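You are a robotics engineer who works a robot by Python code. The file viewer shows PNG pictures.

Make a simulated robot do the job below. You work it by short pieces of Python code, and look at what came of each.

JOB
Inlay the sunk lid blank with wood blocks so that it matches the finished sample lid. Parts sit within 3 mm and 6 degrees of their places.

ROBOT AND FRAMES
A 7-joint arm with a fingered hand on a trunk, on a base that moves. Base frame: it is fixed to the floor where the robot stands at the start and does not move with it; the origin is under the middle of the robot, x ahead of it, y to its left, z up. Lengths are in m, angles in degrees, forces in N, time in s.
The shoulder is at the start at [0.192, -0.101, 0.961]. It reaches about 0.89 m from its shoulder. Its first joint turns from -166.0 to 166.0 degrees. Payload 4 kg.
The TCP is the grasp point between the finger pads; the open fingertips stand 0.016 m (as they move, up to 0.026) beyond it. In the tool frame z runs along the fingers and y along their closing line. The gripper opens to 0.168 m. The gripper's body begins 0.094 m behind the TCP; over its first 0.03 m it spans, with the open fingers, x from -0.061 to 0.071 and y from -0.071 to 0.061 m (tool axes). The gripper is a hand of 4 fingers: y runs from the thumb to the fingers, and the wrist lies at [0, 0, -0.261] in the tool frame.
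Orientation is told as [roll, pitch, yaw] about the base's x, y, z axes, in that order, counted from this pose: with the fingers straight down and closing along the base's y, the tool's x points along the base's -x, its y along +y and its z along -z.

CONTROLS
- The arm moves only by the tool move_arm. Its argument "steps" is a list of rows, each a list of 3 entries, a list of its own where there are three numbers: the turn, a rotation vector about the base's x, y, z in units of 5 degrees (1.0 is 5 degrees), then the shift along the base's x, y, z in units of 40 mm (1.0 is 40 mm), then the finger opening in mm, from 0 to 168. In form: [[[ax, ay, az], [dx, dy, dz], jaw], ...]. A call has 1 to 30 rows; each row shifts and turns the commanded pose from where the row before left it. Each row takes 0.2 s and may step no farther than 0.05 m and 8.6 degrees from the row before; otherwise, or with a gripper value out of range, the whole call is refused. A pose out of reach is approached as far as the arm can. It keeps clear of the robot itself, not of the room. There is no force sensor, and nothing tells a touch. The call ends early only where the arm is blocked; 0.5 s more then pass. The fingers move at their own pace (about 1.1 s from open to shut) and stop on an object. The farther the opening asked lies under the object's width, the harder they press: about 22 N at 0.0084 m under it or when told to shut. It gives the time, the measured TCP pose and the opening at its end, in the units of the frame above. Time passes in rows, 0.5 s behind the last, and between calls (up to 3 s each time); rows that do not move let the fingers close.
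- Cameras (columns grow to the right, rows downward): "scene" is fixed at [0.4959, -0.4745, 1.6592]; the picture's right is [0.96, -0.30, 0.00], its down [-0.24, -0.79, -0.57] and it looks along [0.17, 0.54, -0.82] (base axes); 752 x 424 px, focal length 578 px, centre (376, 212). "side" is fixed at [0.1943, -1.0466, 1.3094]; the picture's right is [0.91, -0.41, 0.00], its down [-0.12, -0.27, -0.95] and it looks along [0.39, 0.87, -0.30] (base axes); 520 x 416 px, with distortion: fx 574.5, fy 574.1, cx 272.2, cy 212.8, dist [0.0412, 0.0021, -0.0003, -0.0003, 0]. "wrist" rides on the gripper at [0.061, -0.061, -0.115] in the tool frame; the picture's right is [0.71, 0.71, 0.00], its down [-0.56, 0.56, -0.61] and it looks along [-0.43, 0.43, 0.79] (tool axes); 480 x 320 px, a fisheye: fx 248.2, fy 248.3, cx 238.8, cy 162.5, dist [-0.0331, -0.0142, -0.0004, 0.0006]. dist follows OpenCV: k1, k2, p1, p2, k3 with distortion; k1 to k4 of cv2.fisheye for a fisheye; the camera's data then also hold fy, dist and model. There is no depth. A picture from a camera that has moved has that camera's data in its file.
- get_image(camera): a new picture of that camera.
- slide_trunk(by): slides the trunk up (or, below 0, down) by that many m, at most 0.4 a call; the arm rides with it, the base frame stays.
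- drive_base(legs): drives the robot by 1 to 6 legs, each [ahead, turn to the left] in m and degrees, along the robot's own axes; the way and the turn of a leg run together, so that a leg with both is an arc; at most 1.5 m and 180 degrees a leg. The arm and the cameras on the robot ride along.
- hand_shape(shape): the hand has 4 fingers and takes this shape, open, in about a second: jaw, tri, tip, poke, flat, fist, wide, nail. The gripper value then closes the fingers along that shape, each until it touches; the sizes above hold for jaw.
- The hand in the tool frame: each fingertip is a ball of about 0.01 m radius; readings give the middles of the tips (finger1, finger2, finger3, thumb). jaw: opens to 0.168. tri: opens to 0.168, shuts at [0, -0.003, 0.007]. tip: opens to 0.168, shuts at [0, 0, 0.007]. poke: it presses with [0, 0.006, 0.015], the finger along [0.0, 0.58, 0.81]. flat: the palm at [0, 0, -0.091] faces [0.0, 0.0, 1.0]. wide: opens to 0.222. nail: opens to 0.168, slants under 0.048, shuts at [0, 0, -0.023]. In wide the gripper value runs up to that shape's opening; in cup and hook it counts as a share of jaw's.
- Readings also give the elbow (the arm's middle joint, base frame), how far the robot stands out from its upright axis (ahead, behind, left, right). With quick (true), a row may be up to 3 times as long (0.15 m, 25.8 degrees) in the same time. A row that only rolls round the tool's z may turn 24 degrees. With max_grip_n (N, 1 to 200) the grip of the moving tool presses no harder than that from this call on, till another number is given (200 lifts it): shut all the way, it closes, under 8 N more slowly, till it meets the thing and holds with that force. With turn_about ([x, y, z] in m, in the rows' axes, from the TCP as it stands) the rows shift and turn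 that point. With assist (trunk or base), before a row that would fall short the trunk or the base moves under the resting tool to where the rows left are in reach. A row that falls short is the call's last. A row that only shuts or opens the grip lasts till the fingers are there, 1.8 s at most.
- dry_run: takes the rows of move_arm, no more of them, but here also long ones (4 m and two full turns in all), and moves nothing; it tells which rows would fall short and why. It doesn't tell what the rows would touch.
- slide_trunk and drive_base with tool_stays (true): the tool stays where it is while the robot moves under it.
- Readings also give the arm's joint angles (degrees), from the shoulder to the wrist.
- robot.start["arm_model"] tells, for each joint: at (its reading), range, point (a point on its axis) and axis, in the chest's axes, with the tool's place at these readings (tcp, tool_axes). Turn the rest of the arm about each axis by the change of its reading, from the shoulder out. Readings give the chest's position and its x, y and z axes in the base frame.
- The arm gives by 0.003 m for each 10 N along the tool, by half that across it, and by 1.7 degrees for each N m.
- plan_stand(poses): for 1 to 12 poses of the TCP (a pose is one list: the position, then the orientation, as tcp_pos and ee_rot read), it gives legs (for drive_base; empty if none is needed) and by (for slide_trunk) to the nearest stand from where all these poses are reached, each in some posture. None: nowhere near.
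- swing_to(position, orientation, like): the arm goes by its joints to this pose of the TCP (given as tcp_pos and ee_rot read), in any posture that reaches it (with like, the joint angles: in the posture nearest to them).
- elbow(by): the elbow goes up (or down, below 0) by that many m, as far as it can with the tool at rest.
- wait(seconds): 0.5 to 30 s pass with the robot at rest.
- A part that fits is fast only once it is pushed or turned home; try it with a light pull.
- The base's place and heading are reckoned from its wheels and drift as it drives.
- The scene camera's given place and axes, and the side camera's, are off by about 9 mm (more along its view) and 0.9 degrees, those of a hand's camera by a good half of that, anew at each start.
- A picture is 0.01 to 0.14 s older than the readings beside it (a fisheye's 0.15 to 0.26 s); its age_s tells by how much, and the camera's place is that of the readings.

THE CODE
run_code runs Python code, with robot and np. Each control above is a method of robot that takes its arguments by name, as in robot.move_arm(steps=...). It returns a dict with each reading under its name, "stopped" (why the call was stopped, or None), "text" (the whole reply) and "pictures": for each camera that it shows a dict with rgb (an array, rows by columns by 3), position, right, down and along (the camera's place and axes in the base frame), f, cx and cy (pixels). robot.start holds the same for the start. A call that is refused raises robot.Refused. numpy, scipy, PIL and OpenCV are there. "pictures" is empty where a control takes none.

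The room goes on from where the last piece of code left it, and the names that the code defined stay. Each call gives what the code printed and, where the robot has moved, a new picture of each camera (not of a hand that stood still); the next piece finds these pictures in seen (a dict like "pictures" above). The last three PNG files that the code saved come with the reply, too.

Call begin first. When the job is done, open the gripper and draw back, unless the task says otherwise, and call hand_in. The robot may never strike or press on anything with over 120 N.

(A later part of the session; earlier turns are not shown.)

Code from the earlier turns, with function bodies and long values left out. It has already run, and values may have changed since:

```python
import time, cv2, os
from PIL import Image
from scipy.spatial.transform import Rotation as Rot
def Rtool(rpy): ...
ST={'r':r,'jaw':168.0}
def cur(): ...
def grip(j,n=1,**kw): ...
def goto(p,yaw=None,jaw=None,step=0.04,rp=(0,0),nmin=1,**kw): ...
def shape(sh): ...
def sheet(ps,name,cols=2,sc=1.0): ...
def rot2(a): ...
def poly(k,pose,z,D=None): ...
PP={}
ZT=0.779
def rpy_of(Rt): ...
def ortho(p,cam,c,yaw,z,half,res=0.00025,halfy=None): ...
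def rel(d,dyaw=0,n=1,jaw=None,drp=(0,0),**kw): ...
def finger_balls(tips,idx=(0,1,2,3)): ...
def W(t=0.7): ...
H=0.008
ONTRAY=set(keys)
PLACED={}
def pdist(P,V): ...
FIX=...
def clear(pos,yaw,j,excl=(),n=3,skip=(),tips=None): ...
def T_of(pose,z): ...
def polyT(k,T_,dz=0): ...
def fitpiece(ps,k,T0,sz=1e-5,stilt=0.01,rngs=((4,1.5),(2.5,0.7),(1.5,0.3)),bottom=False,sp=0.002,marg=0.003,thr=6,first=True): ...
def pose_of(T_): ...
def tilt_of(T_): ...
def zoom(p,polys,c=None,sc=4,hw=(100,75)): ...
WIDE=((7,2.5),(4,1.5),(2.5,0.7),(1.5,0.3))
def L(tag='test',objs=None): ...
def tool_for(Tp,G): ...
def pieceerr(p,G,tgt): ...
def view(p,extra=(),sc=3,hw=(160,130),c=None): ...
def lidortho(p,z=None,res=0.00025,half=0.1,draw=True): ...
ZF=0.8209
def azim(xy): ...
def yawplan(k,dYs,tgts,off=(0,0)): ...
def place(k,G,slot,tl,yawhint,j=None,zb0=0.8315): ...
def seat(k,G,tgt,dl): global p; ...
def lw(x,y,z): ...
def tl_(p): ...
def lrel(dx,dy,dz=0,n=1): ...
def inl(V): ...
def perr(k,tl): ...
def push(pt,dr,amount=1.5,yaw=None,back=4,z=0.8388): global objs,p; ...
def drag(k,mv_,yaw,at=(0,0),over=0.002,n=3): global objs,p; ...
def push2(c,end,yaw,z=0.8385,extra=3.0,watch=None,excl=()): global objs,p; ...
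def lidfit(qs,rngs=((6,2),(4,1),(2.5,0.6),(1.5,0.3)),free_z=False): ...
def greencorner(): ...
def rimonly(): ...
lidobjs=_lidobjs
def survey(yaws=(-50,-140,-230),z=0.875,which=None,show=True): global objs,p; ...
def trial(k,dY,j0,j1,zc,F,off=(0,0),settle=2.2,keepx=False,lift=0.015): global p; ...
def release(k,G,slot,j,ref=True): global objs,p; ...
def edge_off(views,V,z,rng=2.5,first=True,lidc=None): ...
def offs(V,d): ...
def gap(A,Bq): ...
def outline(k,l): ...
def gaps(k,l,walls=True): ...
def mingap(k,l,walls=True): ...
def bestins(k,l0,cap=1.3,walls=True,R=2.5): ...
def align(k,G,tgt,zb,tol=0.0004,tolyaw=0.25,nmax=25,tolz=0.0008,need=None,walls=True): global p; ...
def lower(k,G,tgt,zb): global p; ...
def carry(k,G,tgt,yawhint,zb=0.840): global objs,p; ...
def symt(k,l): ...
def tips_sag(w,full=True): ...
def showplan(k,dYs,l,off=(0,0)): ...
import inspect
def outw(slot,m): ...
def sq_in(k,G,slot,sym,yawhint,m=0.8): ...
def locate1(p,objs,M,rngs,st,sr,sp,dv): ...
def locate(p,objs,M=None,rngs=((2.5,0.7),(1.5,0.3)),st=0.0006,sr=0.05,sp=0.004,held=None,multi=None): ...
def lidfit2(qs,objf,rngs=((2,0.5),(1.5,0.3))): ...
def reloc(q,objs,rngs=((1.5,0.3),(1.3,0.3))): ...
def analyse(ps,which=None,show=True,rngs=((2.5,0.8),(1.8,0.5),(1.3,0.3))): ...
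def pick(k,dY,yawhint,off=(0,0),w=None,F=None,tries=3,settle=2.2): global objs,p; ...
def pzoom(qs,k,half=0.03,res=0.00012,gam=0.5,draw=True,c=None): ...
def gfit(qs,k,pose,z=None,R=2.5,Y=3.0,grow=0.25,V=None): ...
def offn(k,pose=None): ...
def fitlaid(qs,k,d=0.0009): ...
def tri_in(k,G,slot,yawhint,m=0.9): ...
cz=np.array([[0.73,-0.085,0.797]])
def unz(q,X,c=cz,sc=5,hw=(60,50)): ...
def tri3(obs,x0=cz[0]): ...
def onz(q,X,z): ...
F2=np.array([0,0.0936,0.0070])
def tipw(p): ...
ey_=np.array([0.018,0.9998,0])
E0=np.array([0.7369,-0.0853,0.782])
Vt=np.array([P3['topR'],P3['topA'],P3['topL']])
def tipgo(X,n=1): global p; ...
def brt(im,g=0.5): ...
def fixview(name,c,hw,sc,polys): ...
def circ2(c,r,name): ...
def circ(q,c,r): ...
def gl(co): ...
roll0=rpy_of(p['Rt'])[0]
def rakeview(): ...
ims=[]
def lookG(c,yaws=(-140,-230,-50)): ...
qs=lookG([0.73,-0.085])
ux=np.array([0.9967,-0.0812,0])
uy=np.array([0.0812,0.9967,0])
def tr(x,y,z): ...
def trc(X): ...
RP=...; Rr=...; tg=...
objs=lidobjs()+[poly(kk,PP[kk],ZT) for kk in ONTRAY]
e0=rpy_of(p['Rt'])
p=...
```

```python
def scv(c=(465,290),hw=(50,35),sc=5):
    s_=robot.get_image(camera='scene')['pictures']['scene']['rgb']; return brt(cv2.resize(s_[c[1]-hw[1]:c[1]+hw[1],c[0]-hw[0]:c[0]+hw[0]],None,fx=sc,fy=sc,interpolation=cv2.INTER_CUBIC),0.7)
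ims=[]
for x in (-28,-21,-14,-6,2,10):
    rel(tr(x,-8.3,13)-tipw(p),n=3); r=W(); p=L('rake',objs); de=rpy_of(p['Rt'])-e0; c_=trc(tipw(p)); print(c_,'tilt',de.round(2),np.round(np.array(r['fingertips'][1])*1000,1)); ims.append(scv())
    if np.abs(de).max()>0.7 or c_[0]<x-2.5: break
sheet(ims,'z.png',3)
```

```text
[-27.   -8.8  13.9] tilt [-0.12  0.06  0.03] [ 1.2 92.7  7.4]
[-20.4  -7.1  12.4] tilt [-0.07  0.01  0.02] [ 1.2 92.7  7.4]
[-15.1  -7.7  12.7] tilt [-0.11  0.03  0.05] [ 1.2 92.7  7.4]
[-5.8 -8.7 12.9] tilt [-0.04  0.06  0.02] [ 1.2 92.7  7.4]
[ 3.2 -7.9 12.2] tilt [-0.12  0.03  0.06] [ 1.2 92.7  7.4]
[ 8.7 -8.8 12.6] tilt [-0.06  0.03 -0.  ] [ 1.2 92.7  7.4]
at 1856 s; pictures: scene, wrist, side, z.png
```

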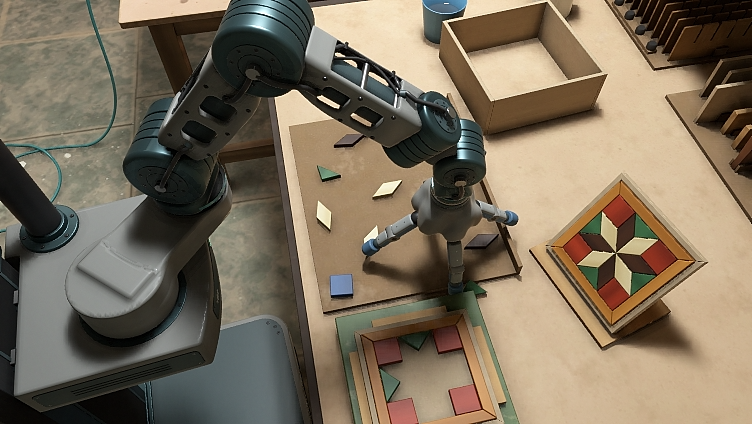

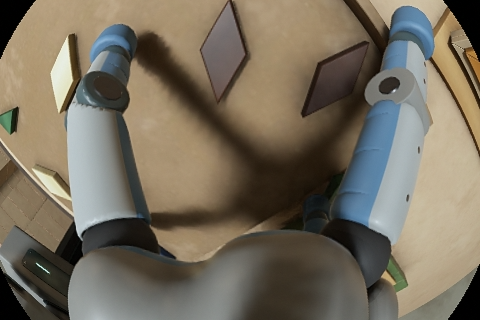

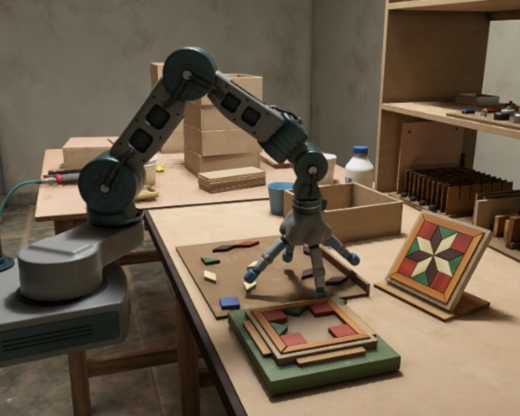

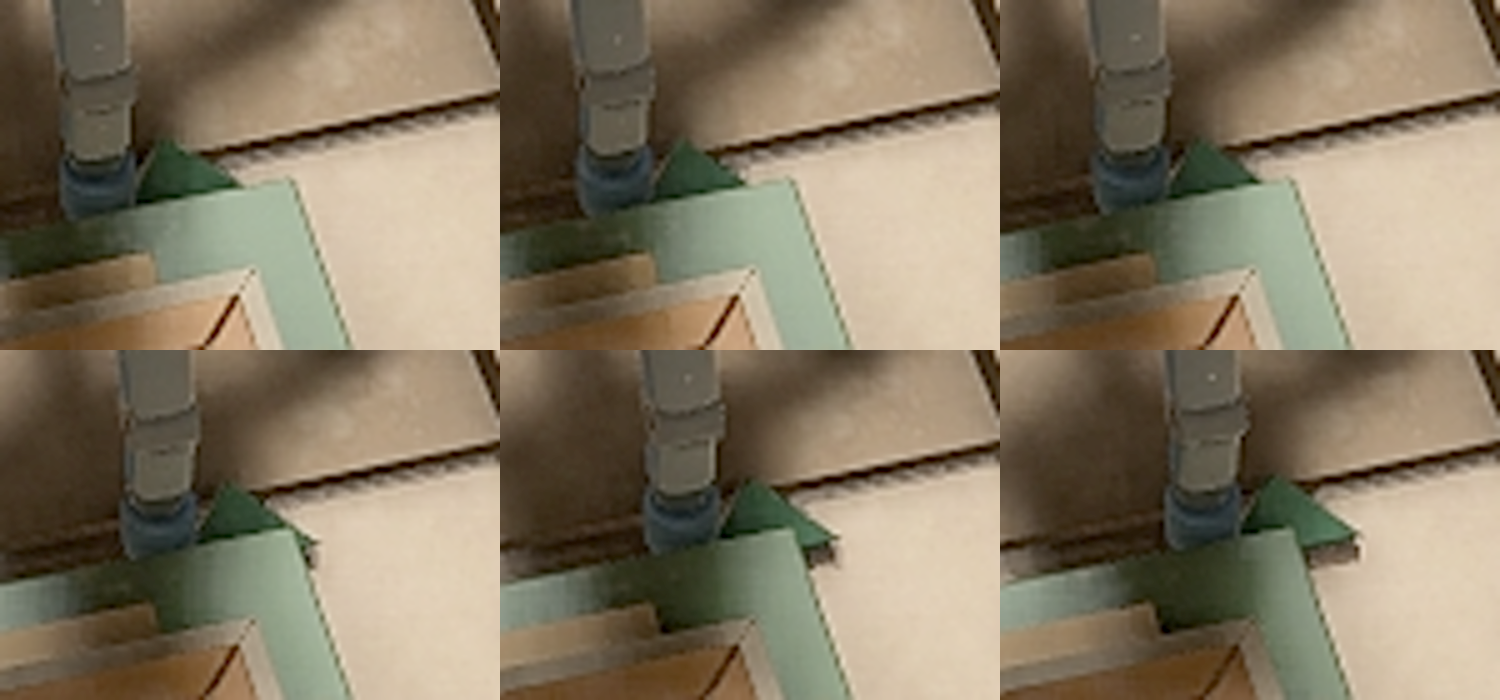

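```python
ims=[]
for x in (18,26,34,42,48,54):
    rel(tr(x,-8.3,13)-tipw(p),n=3); r=W(); p=L('rake',objs); de=rpy_of(p['Rt'])-e0; c_=trc(tipw(p)); print(c_,'tilt',de.round(2),p['nloc'],round(p['eloc'],2)); ims.append(scv((480,290)))
    if np.abs(de).max()>0.7 or c_[0]<x-2.5: break
sheet(ims,'z.png',3)
```

```text
[20.7 -7.7 13. ] tilt [-0.06 -0.01  0.08] 109 0.24
[22.9 -9.1 13.3] tilt [-0.09  0.06  0.07] 111 0.23
at 1859 s; pictures: scene, wrist, side, z.png
```

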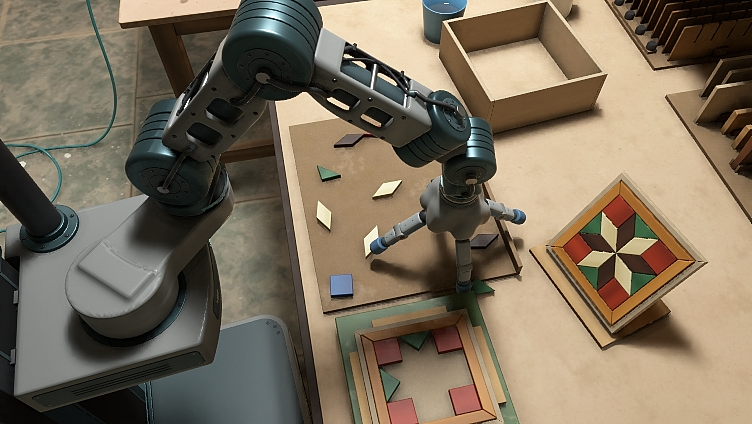

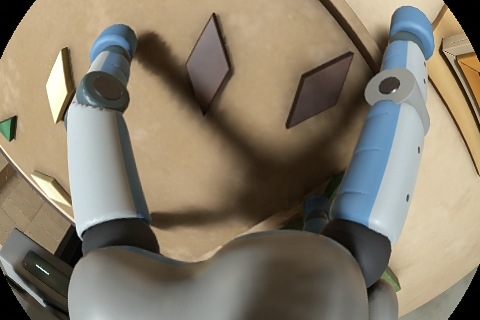

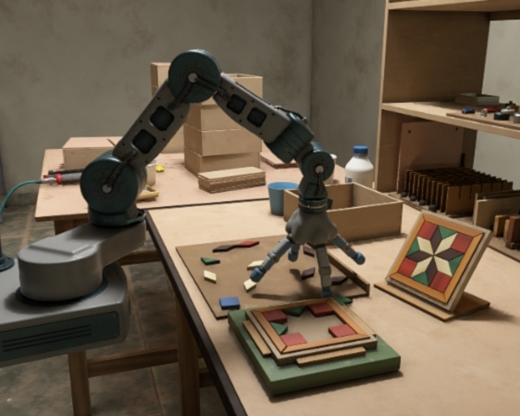

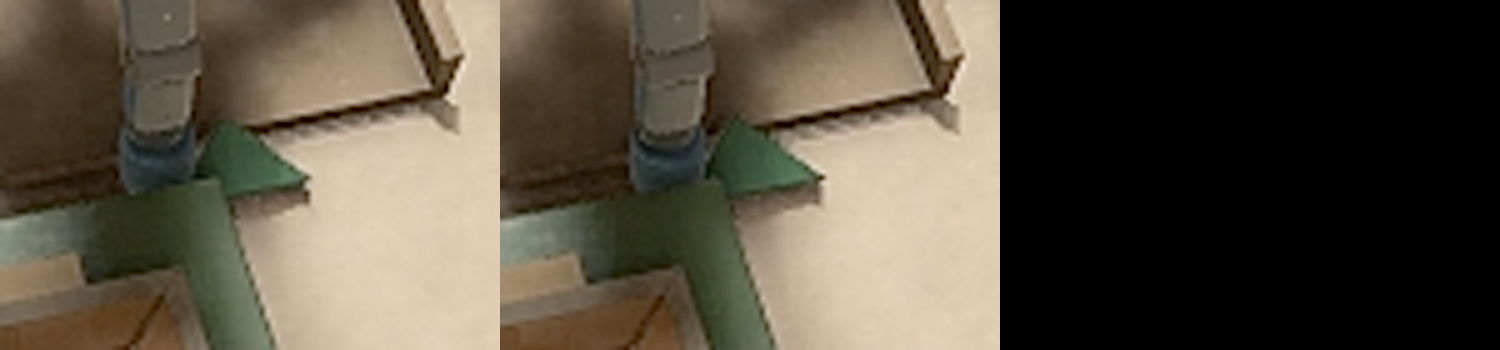

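```python
ims=[]
for x in (31,39,47,54):
    rel(tr(x,-8.3,13)-tipw(p),n=3); r=W(); p=L('rake',objs); de=rpy_of(p['Rt'])-e0; c_=trc(tipw(p)); print(c_,'tilt',de.round(2),p['nloc'],round(p['eloc'],2)); ims.append(scv((480,290)))
    if np.abs(de).max()>0.7 or c_[0]<x-4: break
sheet(ims,'z.png',2)
```

```text
[31.2 -7.5 13.2] tilt [-0.04 -0.07  0.06] 112 0.22
[39.6 -9.3 12.9] tilt [-0.16 -0.05  0.06] 114 0.21
[48.4 -9.4 13.8] tilt [-0.03 -0.08  0.09] 116 0.18
[53.1 -7.8 11.8] tilt [-0.09 -0.06  0.09] 111 0.21
at 1866 s; pictures: scene, wrist, side, z.png
```

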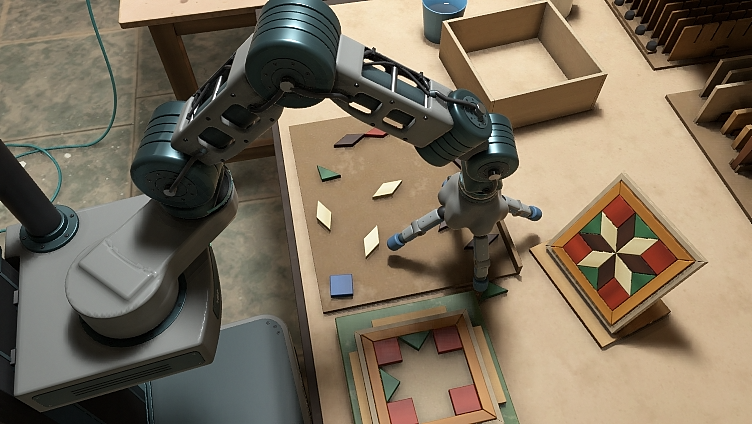

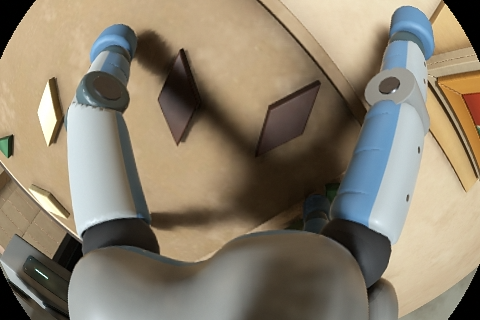

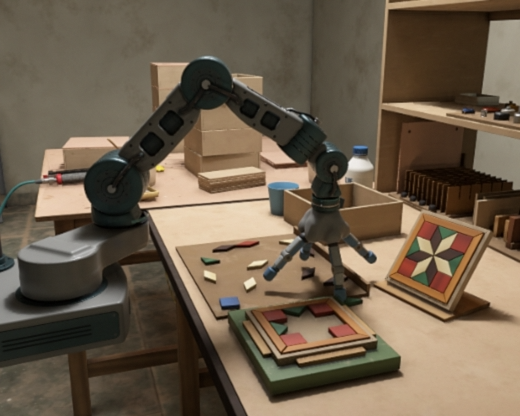

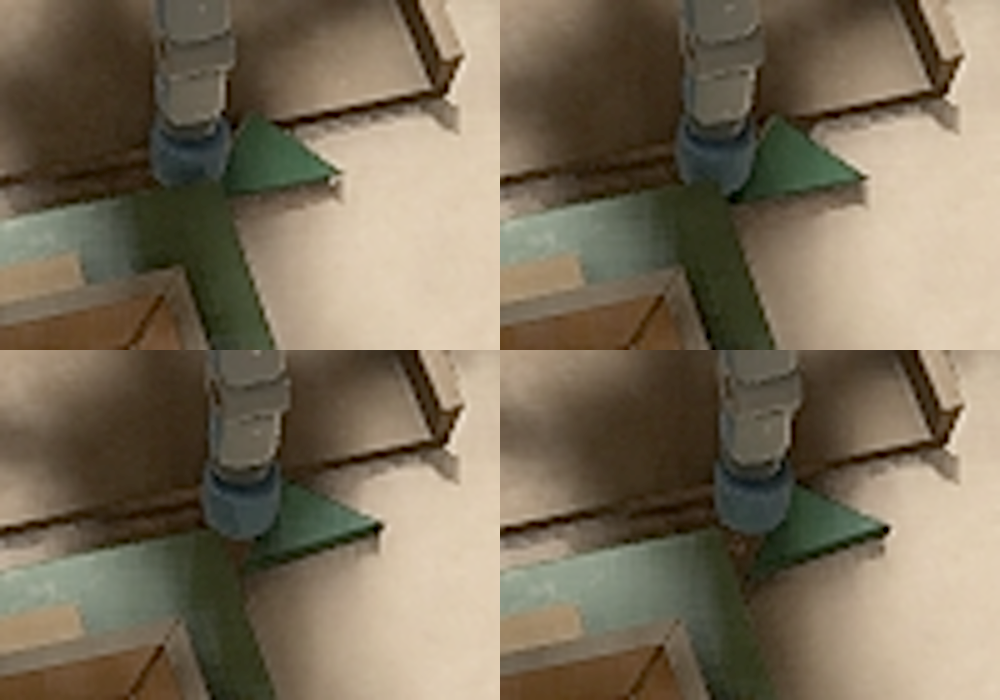

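```python
rel(-ux*0.004); rel([0,0,0.06],n=5)
qs=lookG([0.775,-0.105],(-140,-50))
sheet([zoom(q,[],c=np.array([[0.81,-0.11,0.79]]),sc=5,hw=(60,50)) for q in qs],'z.png',2)
```

```text
282 0.31 [-0.1 -1.4  0.5]
221 0.21 [-0.1  0.3  1.1]
at 1874 s; pictures: scene, wrist, side, z.png
```

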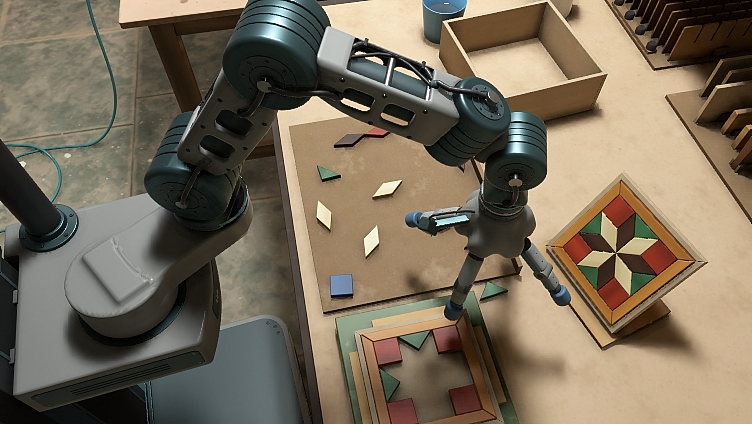

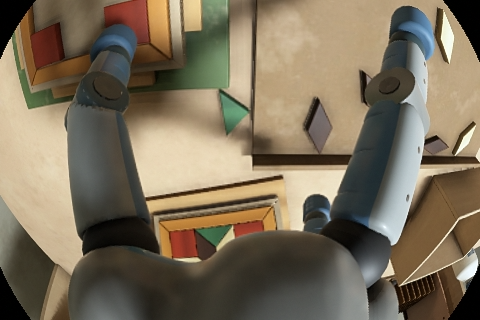

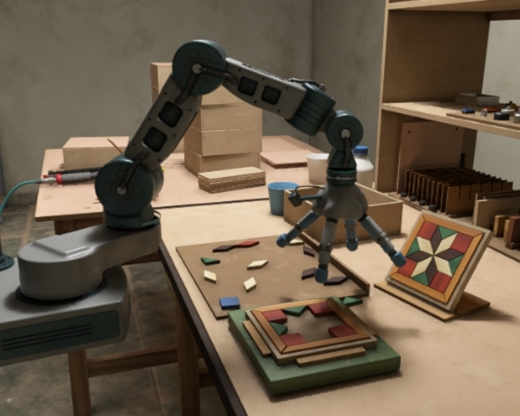

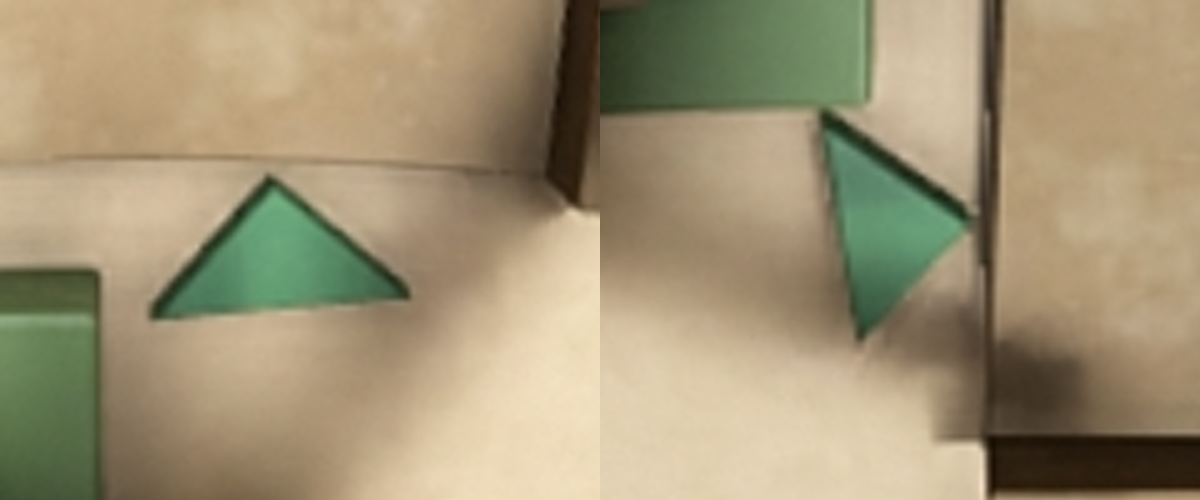

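```python
ZO={'G4':ZT-0.010}
def zof(k): return ZF+H if k in PLACED else ZO.get(k,ZT)
Tk,info=fitpiece(qs,'G4',T_of(np.array([0.806,-0.113,2.]),ZO['G4']),rngs=WIDE); print(pose_of(Tk),info)
T6,info=fitpiece(qs,'G4',Tk,sz=0.003,stilt=5,rngs=((2,0.5),(1.3,0.3))); print(T6[2,3],tilt_of(T6),info); PP['G4']=pose_of(Tk)
FIX['tray']=(np.array([[0.53,-0.0685,0],[0.862,-0.0955,0],[0.895,0.325,0],[0.56,0.35,0]]),0.792)
print(FIX['rail'][0].shape)
for c in ((0.815,-0.135),(0.82,-0.15),(0.815,-0.17),(0.83,-0.135),(0.83,-0.17)):
    print(c,[(a,min(clear(np.r_[c,0.8025],a,14,[],1)+clear(np.r_[c,0.8025],a,0,[],1,tips=tips_sag(25.5,False))+clear(np.r_[c,0.812],a,34,[],1))) for a in (-30,-40,-50,-60,-70,-80,-90)])
```

```text
[ 0.8055 -0.1127  1.8488] {'n': 104, 'e': 0.2, 'in': 0.74}
0.7910137686652833 [0.8 7.5] {'n': 104, 'e': 0.21, 'in': 0.88}
(4, 2)
(0.815, -0.135) [(-30, (0.9, 'sample0')), (-40, (1.0, 'tray')), (-50, (1.0, 'tray')), (-60, (1.0, 'tray')), (-70, (-1.0, 'jig')), (-80, (-6.4, 'D4')), (-90, (-7.2, 'D4'))]
(0.82, -0.15) [(-30, (-1.1, 'sample0')), (-40, (1.0, 'tray')), (-50, (1.0, 'tray')), (-60, (1.0, 'tray')), (-70, (1.0, 'tray')), (-80, (1.0, 'tray')), (-90, (-0.8, 'D4'))]
(0.815, -0.17) [(-30, (-16.5, 'jig')), (-40, (-3.0, 'jig')), (-50, (1.2, 'tray')), (-60, (1.0, 'tray')), (-70, (1.0, 'tray')), (-80, (-0.2, 'jig')), (-90, (-1.2, 'jig'))]
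(0.83, -0.135) [(-30, (-12.7, 'sample1')), (-40, (-0.6, 'sample0')), (-50, (1.0, 'tray')), (-60, (1.0, 'tray')), (-70, (-1.4, 'D4')), (-80, (-7.2, 'D4')), (-90, (-7.2, 'D4'))]
(0.83, -0.17) [(-30, (-15.2, 'jig')), (-40, (-1.7, 'jig')), (-50, (1.0, 'tray')), (-60, (1.0, 'tray')), (-70, (1.0, 'tray')), (-80, (1.0, 'tray')), (-90, (1.0, 'tray'))]
at 1874 s; pictures: none, as the robot has not moved
```

```python
FIX['tray']=(FIX['tray'][0][:,:2],0.792)
goto([0.775,-0.105,0.885],-116); shape('poke'); grip(0,max_grip_n=3); r=W(1.5); print(np.round(np.array(r['fingertips'])*1000,1)); TPK=r['fingertips']
for st_,yw in (((0.781,-0.103),-116),((0.783,-0.102),-125),((0.780,-0.102),-110)):
    print(st_,yw,clear(np.r_[st_,0.8005],yw,0,[],3,tips=TPK), pdist(np.array([[*st_,0.79]]),poly('G4',PP['G4'],0.79))*1000)
```

```text
[[ 21.3   0.5 -25.5]
 [  0.2  21.7 -27.1]
 [-21.5  -0.7 -25.7]
 [ -0.1   0.2   7.2]]
(0.781, -0.103) -116 [(2.1, 'cleat'), (2.2, 'jig'), (3.4, 'tray')] [12.9802]
(0.783, -0.102) -125 [(0.7, 'cleat'), (1.9, 'tray'), (2.2, 'jig')] [12.205]
(0.78, -0.102) -110 [(2.2, 'jig'), (3.0, 'tray'), (3.7, 'cleat')] [14.3937]
at 1880 s; pictures: scene, wrist, side
```

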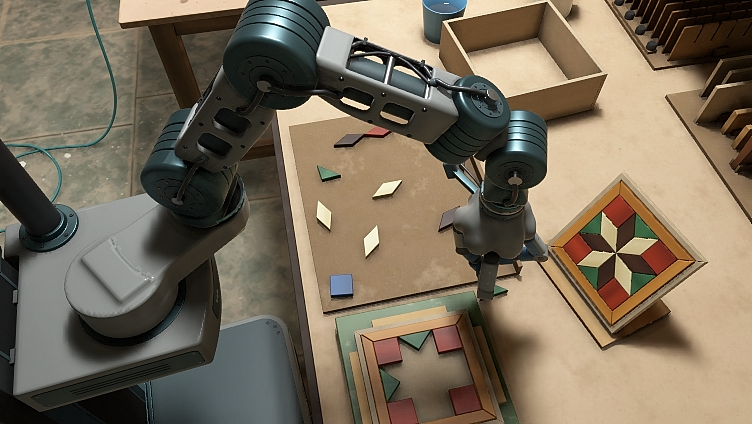

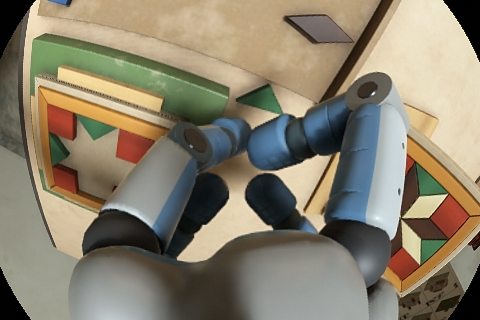

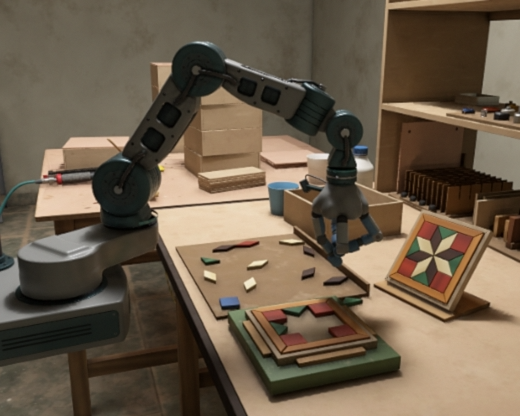

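```python
def tpush(c,end,yaw,z=0.8005,rp=(0,0),stepmm=8):
    global p,objs
    objs=lidobjs()+[poly(kk,PP[kk],ZT) for kk in ONTRAY]; c=np.array(c); end=np.array(end)
    t,_=cur(); goto(np.r_[t[:2],max(0.87,t[2])]); goto(np.r_[c,0.87],yaw,rp=rp); goto(np.r_[c,0.83],yaw,rp=rp,step=0.015); W(); p=L('tp',objs)
    for i in range(2): rel(np.r_[c,0.8150 if i else 0.825]-p['t'],n=2); W(); p=L('tp',objs)
    e0=rpy_of(p['Rt']); zc=p['t'][2]
    while zc>z+0.0003:
        dz=max(z-zc,-0.005); zc+=dz; rel(np.r_[c-p['t'][:2],dz]); W(); p=L('tp',objs); de=rpy_of(p['Rt'])-e0; print(' dn',p['t'].round(4),round(zc,4),de.round(2),p['nloc'],round(p['eloc'],2))
        if np.abs(de[:2]).max()>0.45 or p['t'][2]-zc>0.002: print('contact'); rel([0,0,0.02],n=3); return False
    n=int(np.ceil(np.linalg.norm(end-c)*1000/stepmm))
    for i in range(1,n+1):
        tg=c+(end-c)*i/n; rel(np.r_[tg,z]-p['t'],n=3); W(); p=L('tp',objs); de=rpy_of(p['Rt'])-e0; print(' at',p['t'].round(4),de.round(2))
        if np.abs(de).max()>0.7 or np.linalg.norm(tg-p['t'][:2])>0.004: print('load'); break
    u=(end-c)/np.linalg.norm(end-c); rel(np.r_[-u*0.004,0]); rel([0,0,0.045],n=4); return True
tpush((0.7805,-0.1025),(0.8055,-0.1255),-110)
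r=W(); p=L('x',objs); Image.fromarray(brt(zoom(p,[],c=np.array([[0.82,-0.13,0.79]]),sc=5,hw=(90,70)),0.7)).save('z.png')
```

```text
dn [ 0.7803 -0.102   0.8086] 0.8094 [-0.08  0.01 -0.01] 277 0.34
 dn [ 0.7808 -0.1031  0.8031] 0.8044 [-0.09  0.1   0.03] 253 0.3
 dn [ 0.7804 -0.1044  0.7991] 0.8005 [-0.03 -0.03 -0.06] 223 0.27
 at [ 0.7862 -0.1053  0.8012] [ 0.03  0.06 -0.03]
 at [ 0.7891 -0.1118  0.7995] [-0.08 -0.09  0.04]
 at [ 0.7954 -0.1153  0.8015] [-0.11  0.03 -0.02]
 at [ 0.801  -0.1223  0.8011] [-0.08  0.01  0.06]
 at [ 0.806  -0.1248  0.7989] [-0.07 -0.   -0.04]
at 1901 s; pictures: scene, wrist, side, z.png
```

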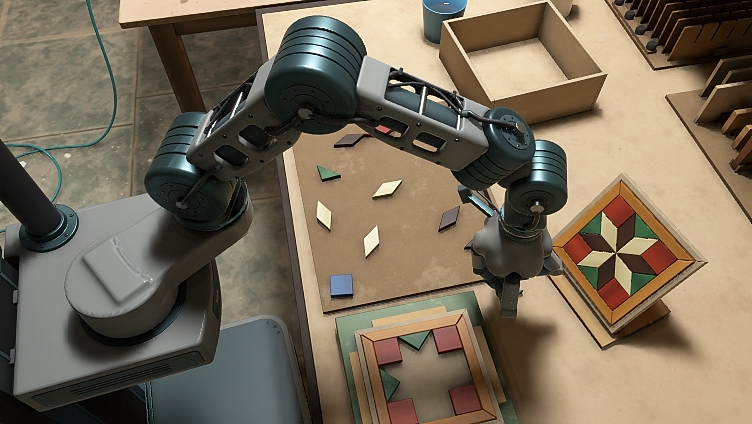

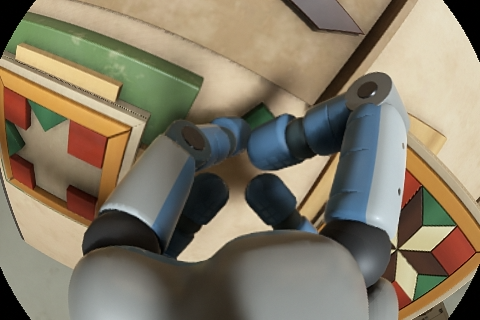

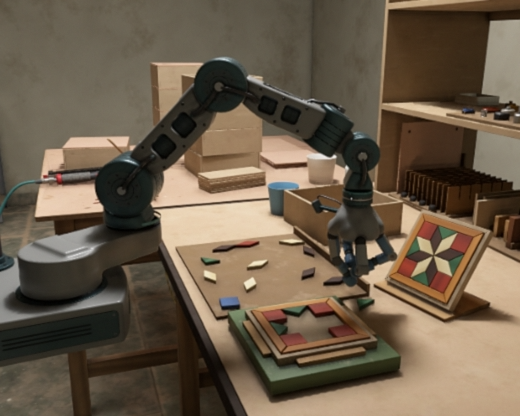

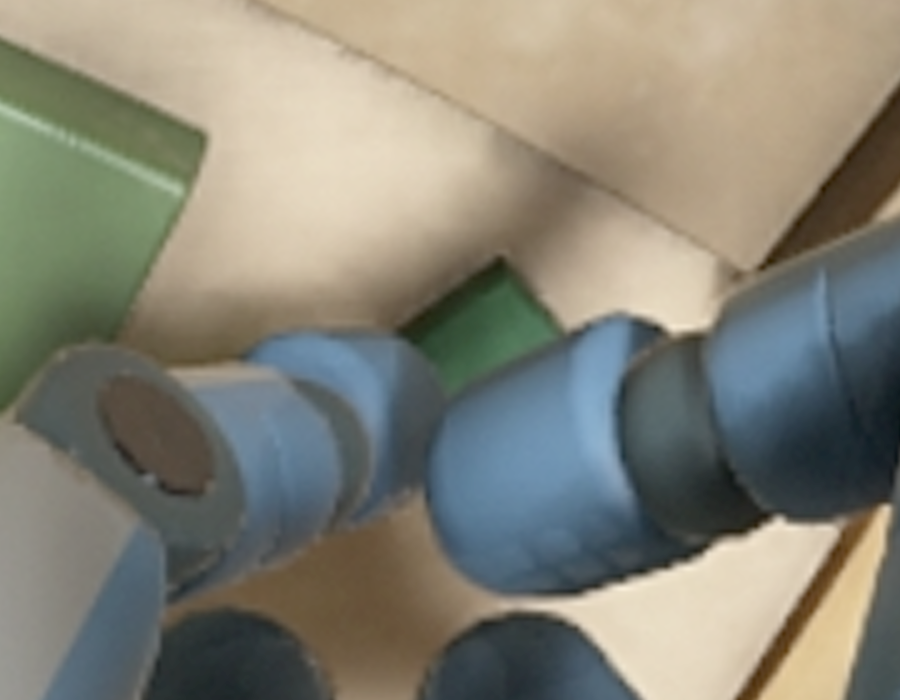

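```python
def seeG(guess,cam=(0.785,-0.165),yaw=-140):
    global p
    t,_=cur(); goto(np.r_[t[:2],0.87]); goto(np.r_[cam,0.87],yaw); W(); p=L('x',objs)
    # green blob on the table
    c=np.array(guess[:2]); im=ortho(p,p['C'],c,0,ZO['G4'],0.05,0.0004).astype(float); m=((im[...,1]>im[...,0]*1.35)&(im[...,1]>im[...,2]*1.05)).astype(np.uint8)
    n,lab,st_,cen=cv2.connectedComponentsWithStats(m); i=1+np.argmin([np.linalg.norm(cen[j]-125)+(1e3 if st_[j,4]<800 else 0) for j in range(1,n)])
    a,T3=cv2.minEnclosingTriangle(np.argwhere(lab==i)[:,::-1].astype(np.float32)[:,None]); T3=T3[:,0]; Wd=c+np.c_[T3[:,0]-124.5,124.5-T3[:,1]]*0.0004
    j=np.argmax([np.linalg.norm(Wd[(a+1)%3]-Wd[(a+2)%3]) for a in range(3)]); cg=Wd.mean(0); d=Wd[j]-cg
    Tk,info=fitpiece(p,'G4',T_of(np.r_[cg,np.degrees(np.arctan2(d[1],d[0]))-90],ZO['G4']),rngs=WIDE); PP['G4']=pose_of(Tk); print(PP['G4'],info,poly('G4',PP['G4'],0)[:,:2].round(4).tolist())
    Image.fromarray(brt(zoom(p,[polyT('G4',Tk)],c=np.array([[*cg,0.79]]),sc=5,hw=(90,70)),0.7)).save('z.png')
seeG((0.825,-0.13))
```

```text
[ 0.8264 -0.1304 19.8585] {'n': 42, 'e': 0.09, 'in': 0.88} [[0.8522, -0.1298], [0.8209, -0.1151], [0.8062, -0.1464]]
at 1903 s; pictures: scene, wrist, side, z.png
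```

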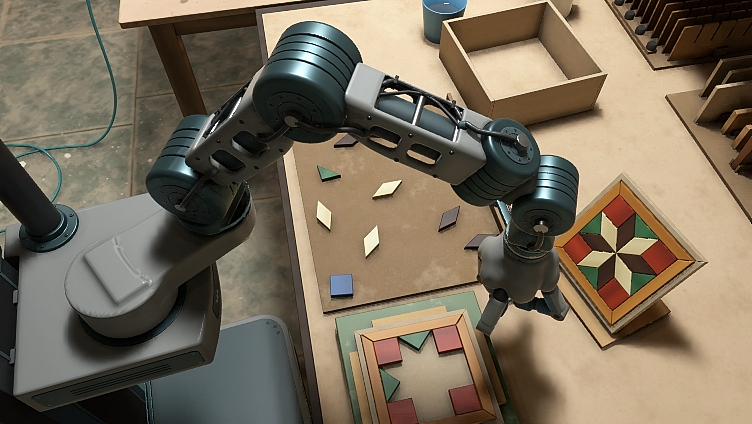

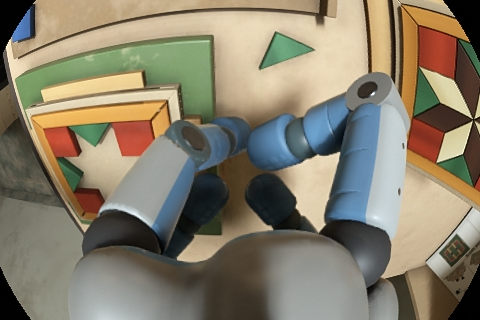

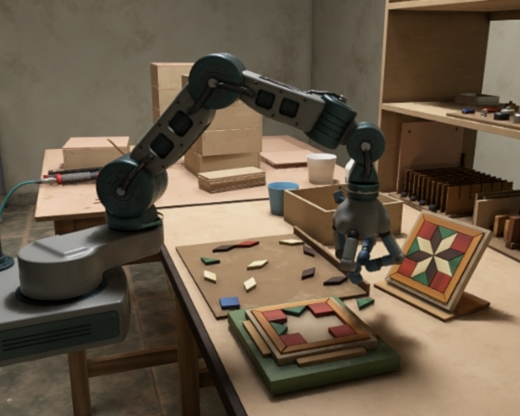

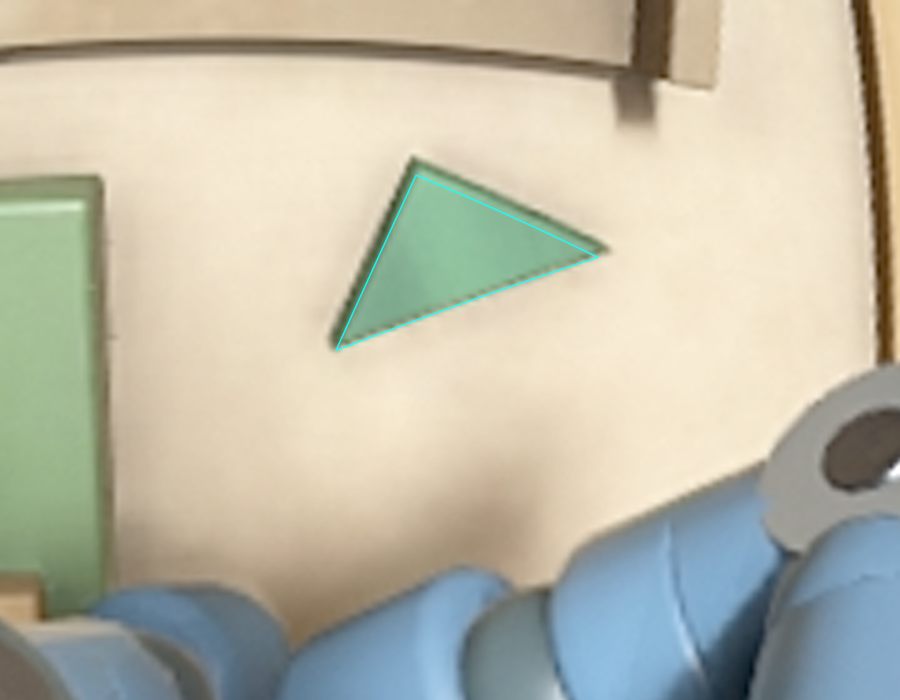

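```python
def simpush(pose,s,dirb,travel,c=0.020,Rt_=0.008):
    # sticking push on the +x leg, s from the tip; dirb: push direction in piece frame
    V=outline('G4',np.zeros(3))[:,:2]; u=(V[1]-V[0])/np.linalg.norm(V[1]-V[0]); n=np.array([u[1],-u[0]]); pose=pose.copy(); path=[]
    r=V[0]+u*s; f=np.array([np.cos(np.radians(dirb)),np.sin(np.radians(dirb))]); tq=r[0]*f[1]-r[1]*f[0]; w=tq/c**2; vc=f+w*np.array([-r[1],r[0]]); sc_=0.0005/np.linalg.norm(vc)
    for i in range(int(travel/0.0005)+1):
        Rm=rot2(pose[2]); path.append((pose[:2]+Rm@(r+n*Rt_),pose.copy())); pose[:2]+=Rm@f*sc_; pose[2]+=np.degrees(w*sc_)
    return path
for s in (0.008,0.012):
    pa=simpush(PP['G4'],s,-115,0.06)
    for c_,po in pa[::20]: print(s,c_.round(4),po.round(3),poly('G4',po,0)[:,0].min().round(3))
for yw in (-135,-150,-165,-180,-205,-225):
    print(yw,[clear(np.r_[c_,0.8005],yw,0,[],2,tips=TPK) for c_ in ((0.850,-0.113),(0.835,-0.145),(0.82,-0.165))])
```

```text
0.008 [ 0.8495 -0.1192] [ 0.826 -0.13  19.858] 0.806
0.008 [ 0.8505 -0.1302] [ 0.825 -0.135  5.691] 0.802
0.008 [ 0.8487 -0.1411] [ 0.823 -0.14  -8.476] 0.798
0.008 [ 0.8444 -0.1512] [  0.82   -0.144 -22.643] 0.794
0.008 [ 0.8377 -0.16  ] [  0.816  -0.147 -36.81 ] 0.791
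0.008 [ 0.829  -0.1669] [  0.811  -0.149 -50.977] 0.789
0.008 [ 0.8189 -0.1715] [  0.806  -0.15  -65.144] 0.788
0.012 [ 0.8458 -0.1175] [ 0.826 -0.13  19.858] 0.806
0.012 [ 0.8471 -0.1284] [ 0.825 -0.136  6.204] 0.802
0.012 [ 0.8457 -0.1394] [ 0.823 -0.142 -7.451] 0.797
0.012 [ 0.8418 -0.1498] [  0.819  -0.147 -21.105] 0.793
0.012 [ 0.8356 -0.1589] [  0.814  -0.151 -34.76 ] 0.789
0.012 [ 0.8273 -0.1663] [  0.808  -0.153 -48.415] 0.786
0.012 [ 0.8176 -0.1715] [  0.802  -0.154 -62.069] 0.783
-135 [[(5.4, 'tray'), (6.2, 'rail')], [(20.1, 'sample1'), (20.4, 'rail')], [(18.0, 'jig'), (20.7, 'cleat')]]
-150 [[(0.9, 'sample2'), (4.1, 'rail')], [(12.9, 'sample1'), (19.5, 'jig')], [(13.9, 'jig'), (14.3, 'lid')]]
-165 [[(-3.7, 'sample2'), (1.9, 'rail')], [(10.1, 'sample1'), (16.1, 'sample2')], [(9.4, 'lid'), (11.7, 'jig')]]
-180 [[(-3.1, 'sample2'), (-0.1, 'rail')], [(10.4, 'sample1'), (14.4, 'lid')], [(8.2, 'lid'), (10.8, 'jig')]]
-205 [[(-12.5, 'sample3'), (-5.0, 'rail')], [(7.2, 'sample3'), (17.0, 'jig')], [(11.9, 'jig'), (12.9, 'cleat')]]
-225 [[(-13.2, 'sample3'), (-5.4, 'rail')], [(6.5, 'sample3'), (22.3, 'rail')], [(15.4, 'jig'), (21.0, 'cleat')]]
at 1903 s; pictures: none, as the robot has not moved
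```

```python
def tpush(pts,yaws,z=0.8000):
    global p,objs
    objs=lidobjs()+[poly(kk,PP[kk],ZT) for kk in ONTRAY]; pts=np.array(pts); c=pts[0]; yaw=yaws[0]
    t,_=cur(); goto(np.r_[t[:2],max(0.86,t[2])],yaw); goto(np.r_[c,0.86],yaw); goto(np.r_[c,0.83],yaw,step=0.015); W(); p=L('tp',objs)
    for i in range(2): rel(np.r_[c,0.8150 if i else 0.825]-p['t'],n=2); W(); p=L('tp',objs)
    e0=rpy_of(p['Rt']); zc=p['t'][2]
    while zc>z+0.0003:
        dz=max(z-zc,-0.005); zc+=dz; rel(np.r_[c-p['t'][:2],dz]); W(); p=L('tp',objs); de=rpy_of(p['Rt'])-e0; print(' dn',p['t'].round(4),round(zc,4),de.round(2),p['nloc'],round(p['eloc'],2))
        if np.abs(de[:2]).max()>0.45 or p['t'][2]-zc>0.002: print('contact'); rel([0,0,0.02],n=3); return False
    for tg,yw in zip(pts[1:],yaws[1:]):
        rel(np.r_[tg,z]-p['t'],dyaw=yw-ST['yaw'],n=4); ST['yaw']=yw; W(); p=L('tp',objs); de=rpy_of(p['Rt'])-e0; print(' at',p['t'].round(4),de[:2].round(2))
        if np.abs(de[:2]).max()>0.7 or np.linalg.norm(tg-p['t'][:2])>0.004: print('load'); break
    u=pts[-1]-pts[-2]; u/=np.linalg.norm(u); rel(np.r_[-u*0.004,0]); rel([0,0,0.045],n=4); return True
print(clear(np.r_[0.8465,-0.1115,0.800],-135,0,[],3,tips=TPK))
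tpush([(0.8465,-0.1115),(0.8465,-0.120),(0.8471,-0.1284),(0.8457,-0.1394),(0.8418,-0.1498),(0.8356,-0.1589)],[-135,-135,-138,-148,-160,-175])
seeG((0.815,-0.15),cam=(0.78,-0.19))
```

```text
[(4.2, 'tray'), (8.5, 'rail'), (8.7, 'sample1')]
 dn [ 0.847  -0.111   0.8092] 0.8093 [ 0.15 -0.08 -0.01] 265 0.23
 dn [ 0.846  -0.1118  0.8039] 0.8043 [ 0.25 -0.15 -0.07] 242 0.3
 dn [ 0.8469 -0.1119  0.8002] 0.8 [ 0.2  -0.01 -0.04] 221 0.28
 at [ 0.845  -0.12    0.7992] [0.09 0.02]
 at [ 0.8457 -0.1287  0.7995] [0.33 0.02]
 at [ 0.8474 -0.1394  0.8   ] [0.37 0.01]
 at [ 0.8417 -0.1498  0.8005] [0.41 0.08]
 at [ 0.8352 -0.1585  0.7985] [0.32 0.02]
[  0.8102  -0.1508 -22.9361] {'n': 50, 'e': 0.17, 'in': 1.0} [[0.8295, -0.1678], [0.8165, -0.1358], [0.7845, -0.1488]]
at 1927 s; pictures: scene, wrist, side, z.png
```

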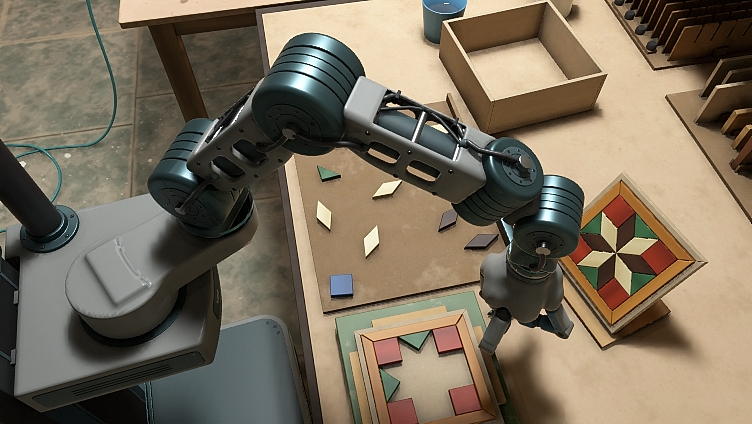

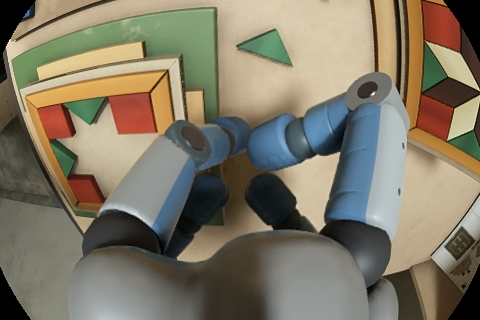

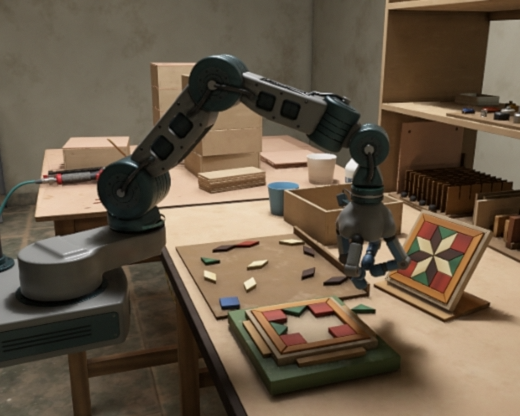

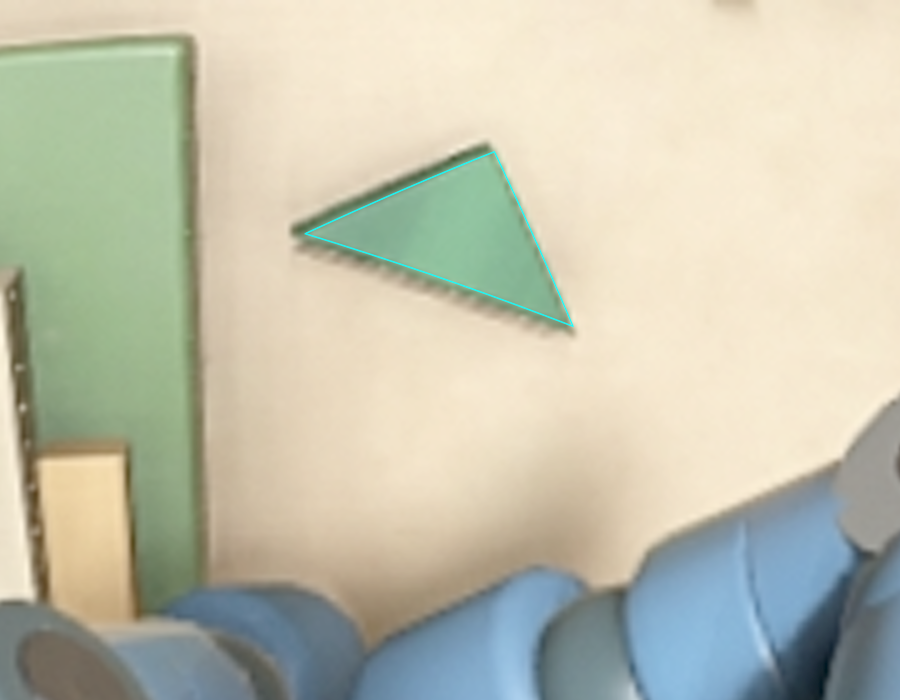

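```python
def clearR(pos,rpy,tips,excl=(),n=2,skip=()):
    Bl=finger_balls(tips)+[(np.array([0.066,-0.066,-0.125]),0.025)]; Rt=Rtool(rpy)
    C=np.array([b[0] for b in Bl])@Rt.T+pos; rr=np.array([b[1] for b in Bl])-0.0008; out=[]
    ob={k:v for k,v in FIX.items() if k not in skip}; ob.update({k:(poly(k,PP[k],ZT),ZT) for k in ONTRAY if k not in excl})
    for k,(V,z) in ob.items():
        d=pdist(C,V); dz=C[:,2]-z; dd=np.where((d<0)&(dz<0),np.maximum(d,dz),np.hypot(np.maximum(d,0),np.maximum(dz,0)))-rr; out.append((round(float(dd.min())*1000,1),k))
    return sorted(out)[:n]
def pinchroom(po):
    c=po[:2]+rot2(po[2])@[0,0.0041]; return sorted(clear(np.r_[c,0.8025],po[2],14,[],2,skip=('tray',))+clear(np.r_[c,0.8025],po[2],0,[],2,skip=('tray',),tips=tips_sag(25.5,False))+clear(np.r_[c,0.812],po[2],34,[],2,skip=('tray',)))[:2]
for po in ([0.801,-0.155,-53],[0.798,-0.156,-62],[0.82,-0.14,-55],[0.818,-0.142,-48],[0.81,-0.151,-45]): print(po,pinchroom(np.array(po)))
def rpy_lean(yaw,v):  # upright yaw, then lean the wrist toward world direction v (deg)
    return rpy_of(Rot.from_rotvec(np.radians([-v[1],v[0],0])).as_matrix()@Rtool([0,0,yaw]))
for yw in (-10,-30,-45,-60):
    for ln in (0,10,18):
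        e=rpy_lean(yw,(ln,0)); print(yw,ln,e.round(1),clearR(np.r_[0.789,-0.166,0.800],e,TPK),clearR(np.r_[0.80,-0.135,0.800],e,TPK))
```

```text
[0.801, -0.155, -53] [(-4.6, 'jig'), (-2.8, 'jig')]
[0.798, -0.156, -62] [(-9.9, 'jig'), (-6.5, 'jig')]
[0.82, -0.14, -55] [(10.5, 'rail'), (11.3, 'jig')]
[0.818, -0.142, -48] [(11.5, 'rail'), (12.5, 'jig')]
[0.81, -0.151, -45] [(7.0, 'jig'), (7.5, 'jig')]
-10 0 [  0.   0. -10.] [(-2.5, 'lid'), (-2.2, 'cleat')] [(2.4, 'jig'), (3.0, 'cleat')]
-10 10 [ -1.8   9.8 -10.2] [(4.9, 'cleat'), (4.9, 'jig')] [(7.3, 'jig'), (10.7, 'cleat')]
-10 18 [ -3.2  17.7 -10.5] [(7.1, 'jig'), (10.6, 'cleat')] [(11.5, 'jig'), (16.8, 'cleat')]
-30 0 [  0.   0. -30.] [(-0.9, 'cleat'), (-0.3, 'lid')] [(2.5, 'jig'), (10.8, 'cleat')]
-30 10 [ -5.    8.6 -30.4] [(3.6, 'jig'), (6.1, 'cleat')] [(7.6, 'jig'), (16.8, 'cleat')]
-30 18 [ -9.2  15.5 -31.3] [(4.4, 'jig'), (11.6, 'cleat')] [(11.7, 'jig'), (16.8, 'rail')]
-45 0 [  0.   0. -45.] [(-3.9, 'jig'), (2.2, 'cleat')] [(3.2, 'jig'), (14.3, 'cleat')]
-45 10 [ -7.1   7.1 -45.4] [(-0.4, 'jig'), (8.8, 'cleat')] [(7.5, 'jig'), (17.9, 'rail')]
-45 18 [-12.9  12.6 -46.4] [(2.3, 'jig'), (13.5, 'rail')] [(9.4, 'rail'), (10.5, 'jig')]
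-60 0 [  0.   0. -60.] [(-6.8, 'jig'), (2.9, 'cleat')] [(-0.5, 'jig'), (9.6, 'cleat')]
-60 10 [ -8.7   5.  -60.4] [(-3.4, 'jig'), (9.4, 'cleat')] [(4.2, 'jig'), (14.6, 'rail')]
-60 18 [-15.7   8.9 -61.2] [(-0.3, 'jig'), (14.0, 'cleat')] [(6.1, 'rail'), (7.5, 'jig')]
at 1927 s; pictures: none, as the robot has not moved
```

```python
def simhyp(pose,s,dirb,travel,c=0.022,Rt_=0.008):
    V=outline('G4',np.zeros(3))[:,:2]; n=np.array([0,-1.]); pose=pose.copy(); path=[]
    r=V[2]+[s,0]; f=np.array([np.cos(np.radians(dirb)),np.sin(np.radians(dirb))]); w=(r[0]*f[1]-r[1]*f[0])/c**2; vc=f+w*np.array([-r[1],r[0]]); sc_=0.0005/np.linalg.norm(vc)
    for i in range(int(travel/0.0005)+1):
        Rm=rot2(pose[2]); path.append((pose[:2]+Rm@(r+n*Rt_),pose.copy())); pose[:2]+=Rm@f*sc_; pose[2]+=np.degrees(w*sc_)
    return path
pa=simhyp(PP['G4'],0.009,80,0.027)
for c_,po in pa[::18]: print(c_.round(4),po.round(3),pinchroom(po))
src=inspect.getsource(tpush).replace("def tpush(pts,yaws,z=0.8000)","def tpush(pts,yaws,z=0.8000,rp=(0,0))").replace("goto(np.r_[c,0.86],yaw); goto(np.r_[c,0.83],yaw,step=0.015)","goto(np.r_[c,0.86],yaw,rp=rp); goto(np.r_[c,0.835],yaw,step=0.015,rp=rp)"); exec(src)
e=rpy_lean(-10,(12,0)); wp=[c_+[0.002,0] for c_,po in pa[::18]]; wp=[wp[0]+[-0.001,-0.007]]+wp
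print(wp,[clearR(np.r_[c_,0.800],e,TPK,n=1) for c_ in wp])
goto([0.78,-0.19,0.885]); goto([0.78,-0.17,0.885],-10)
tpush(wp,[e[2]]*len(wp),rp=tuple(e[:2]))
seeG((0.82,-0.14),cam=(0.78,-0.17),yaw=-140)
```

```text
[ 0.7885 -0.1596] [  0.81   -0.151 -22.936] [(-7.5, 'jig'), (-1.5, 'sample1')]
[ 0.791  -0.1507] [  0.814  -0.146 -33.478] [(4.9, 'sample0'), (6.2, 'sample0')]
[ 0.795  -0.1425] [  0.818  -0.142 -44.021] [(11.0, 'sample0'), (11.1, 'rail')]
[ 0.8005 -0.1351] [  0.824  -0.139 -54.563] [(8.3, 'rail'), (10.4, 'rail')]
[array([ 0.7895, -0.1666]), array([ 0.7905, -0.1596]), array([ 0.793 , -0.1507]), array([ 0.797 , -0.1425]), array([ 0.8025, -0.1351])] [[(5.8, 'jig')], [(5.9, 'jig')], [(6.5, 'jig')], [(7.8, 'jig')], [(9.2, 'jig')]]
 dn [ 0.791  -0.1669  0.8113] 0.8114 [ 0.08 -0.01 -0.  ] 139 0.17
 dn [ 0.7877 -0.166   0.8053] 0.8064 [ 0.04  0.11 -0.05] 176 0.14
 dn [ 0.7893 -0.1674  0.8004] 0.8014 [ 0.09 -0.07  0.02] 162 0.17
 dn [ 0.7886 -0.166   0.7982] 0.8 [ 0.09 -0.   -0.01] 153 0.18
 at [ 0.7917 -0.1596  0.8   ] [0.04 0.03]
 at [ 0.7926 -0.1505  0.7999] [ 0.1  -0.01]
 at [ 0.796  -0.1431  0.8009] [0.05 0.07]
 at [ 0.8033 -0.1349  0.7999] [-0.01 -0.04]
[  0.8235  -0.1337 -50.6404] {'n': 51, 'e': 0.17, 'in': 1.0} [[0.8327, -0.1578], [0.8361, -0.1234], [0.8017, -0.12]]
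at 1958 s; pictures: scene, wrist, side, z.png
```

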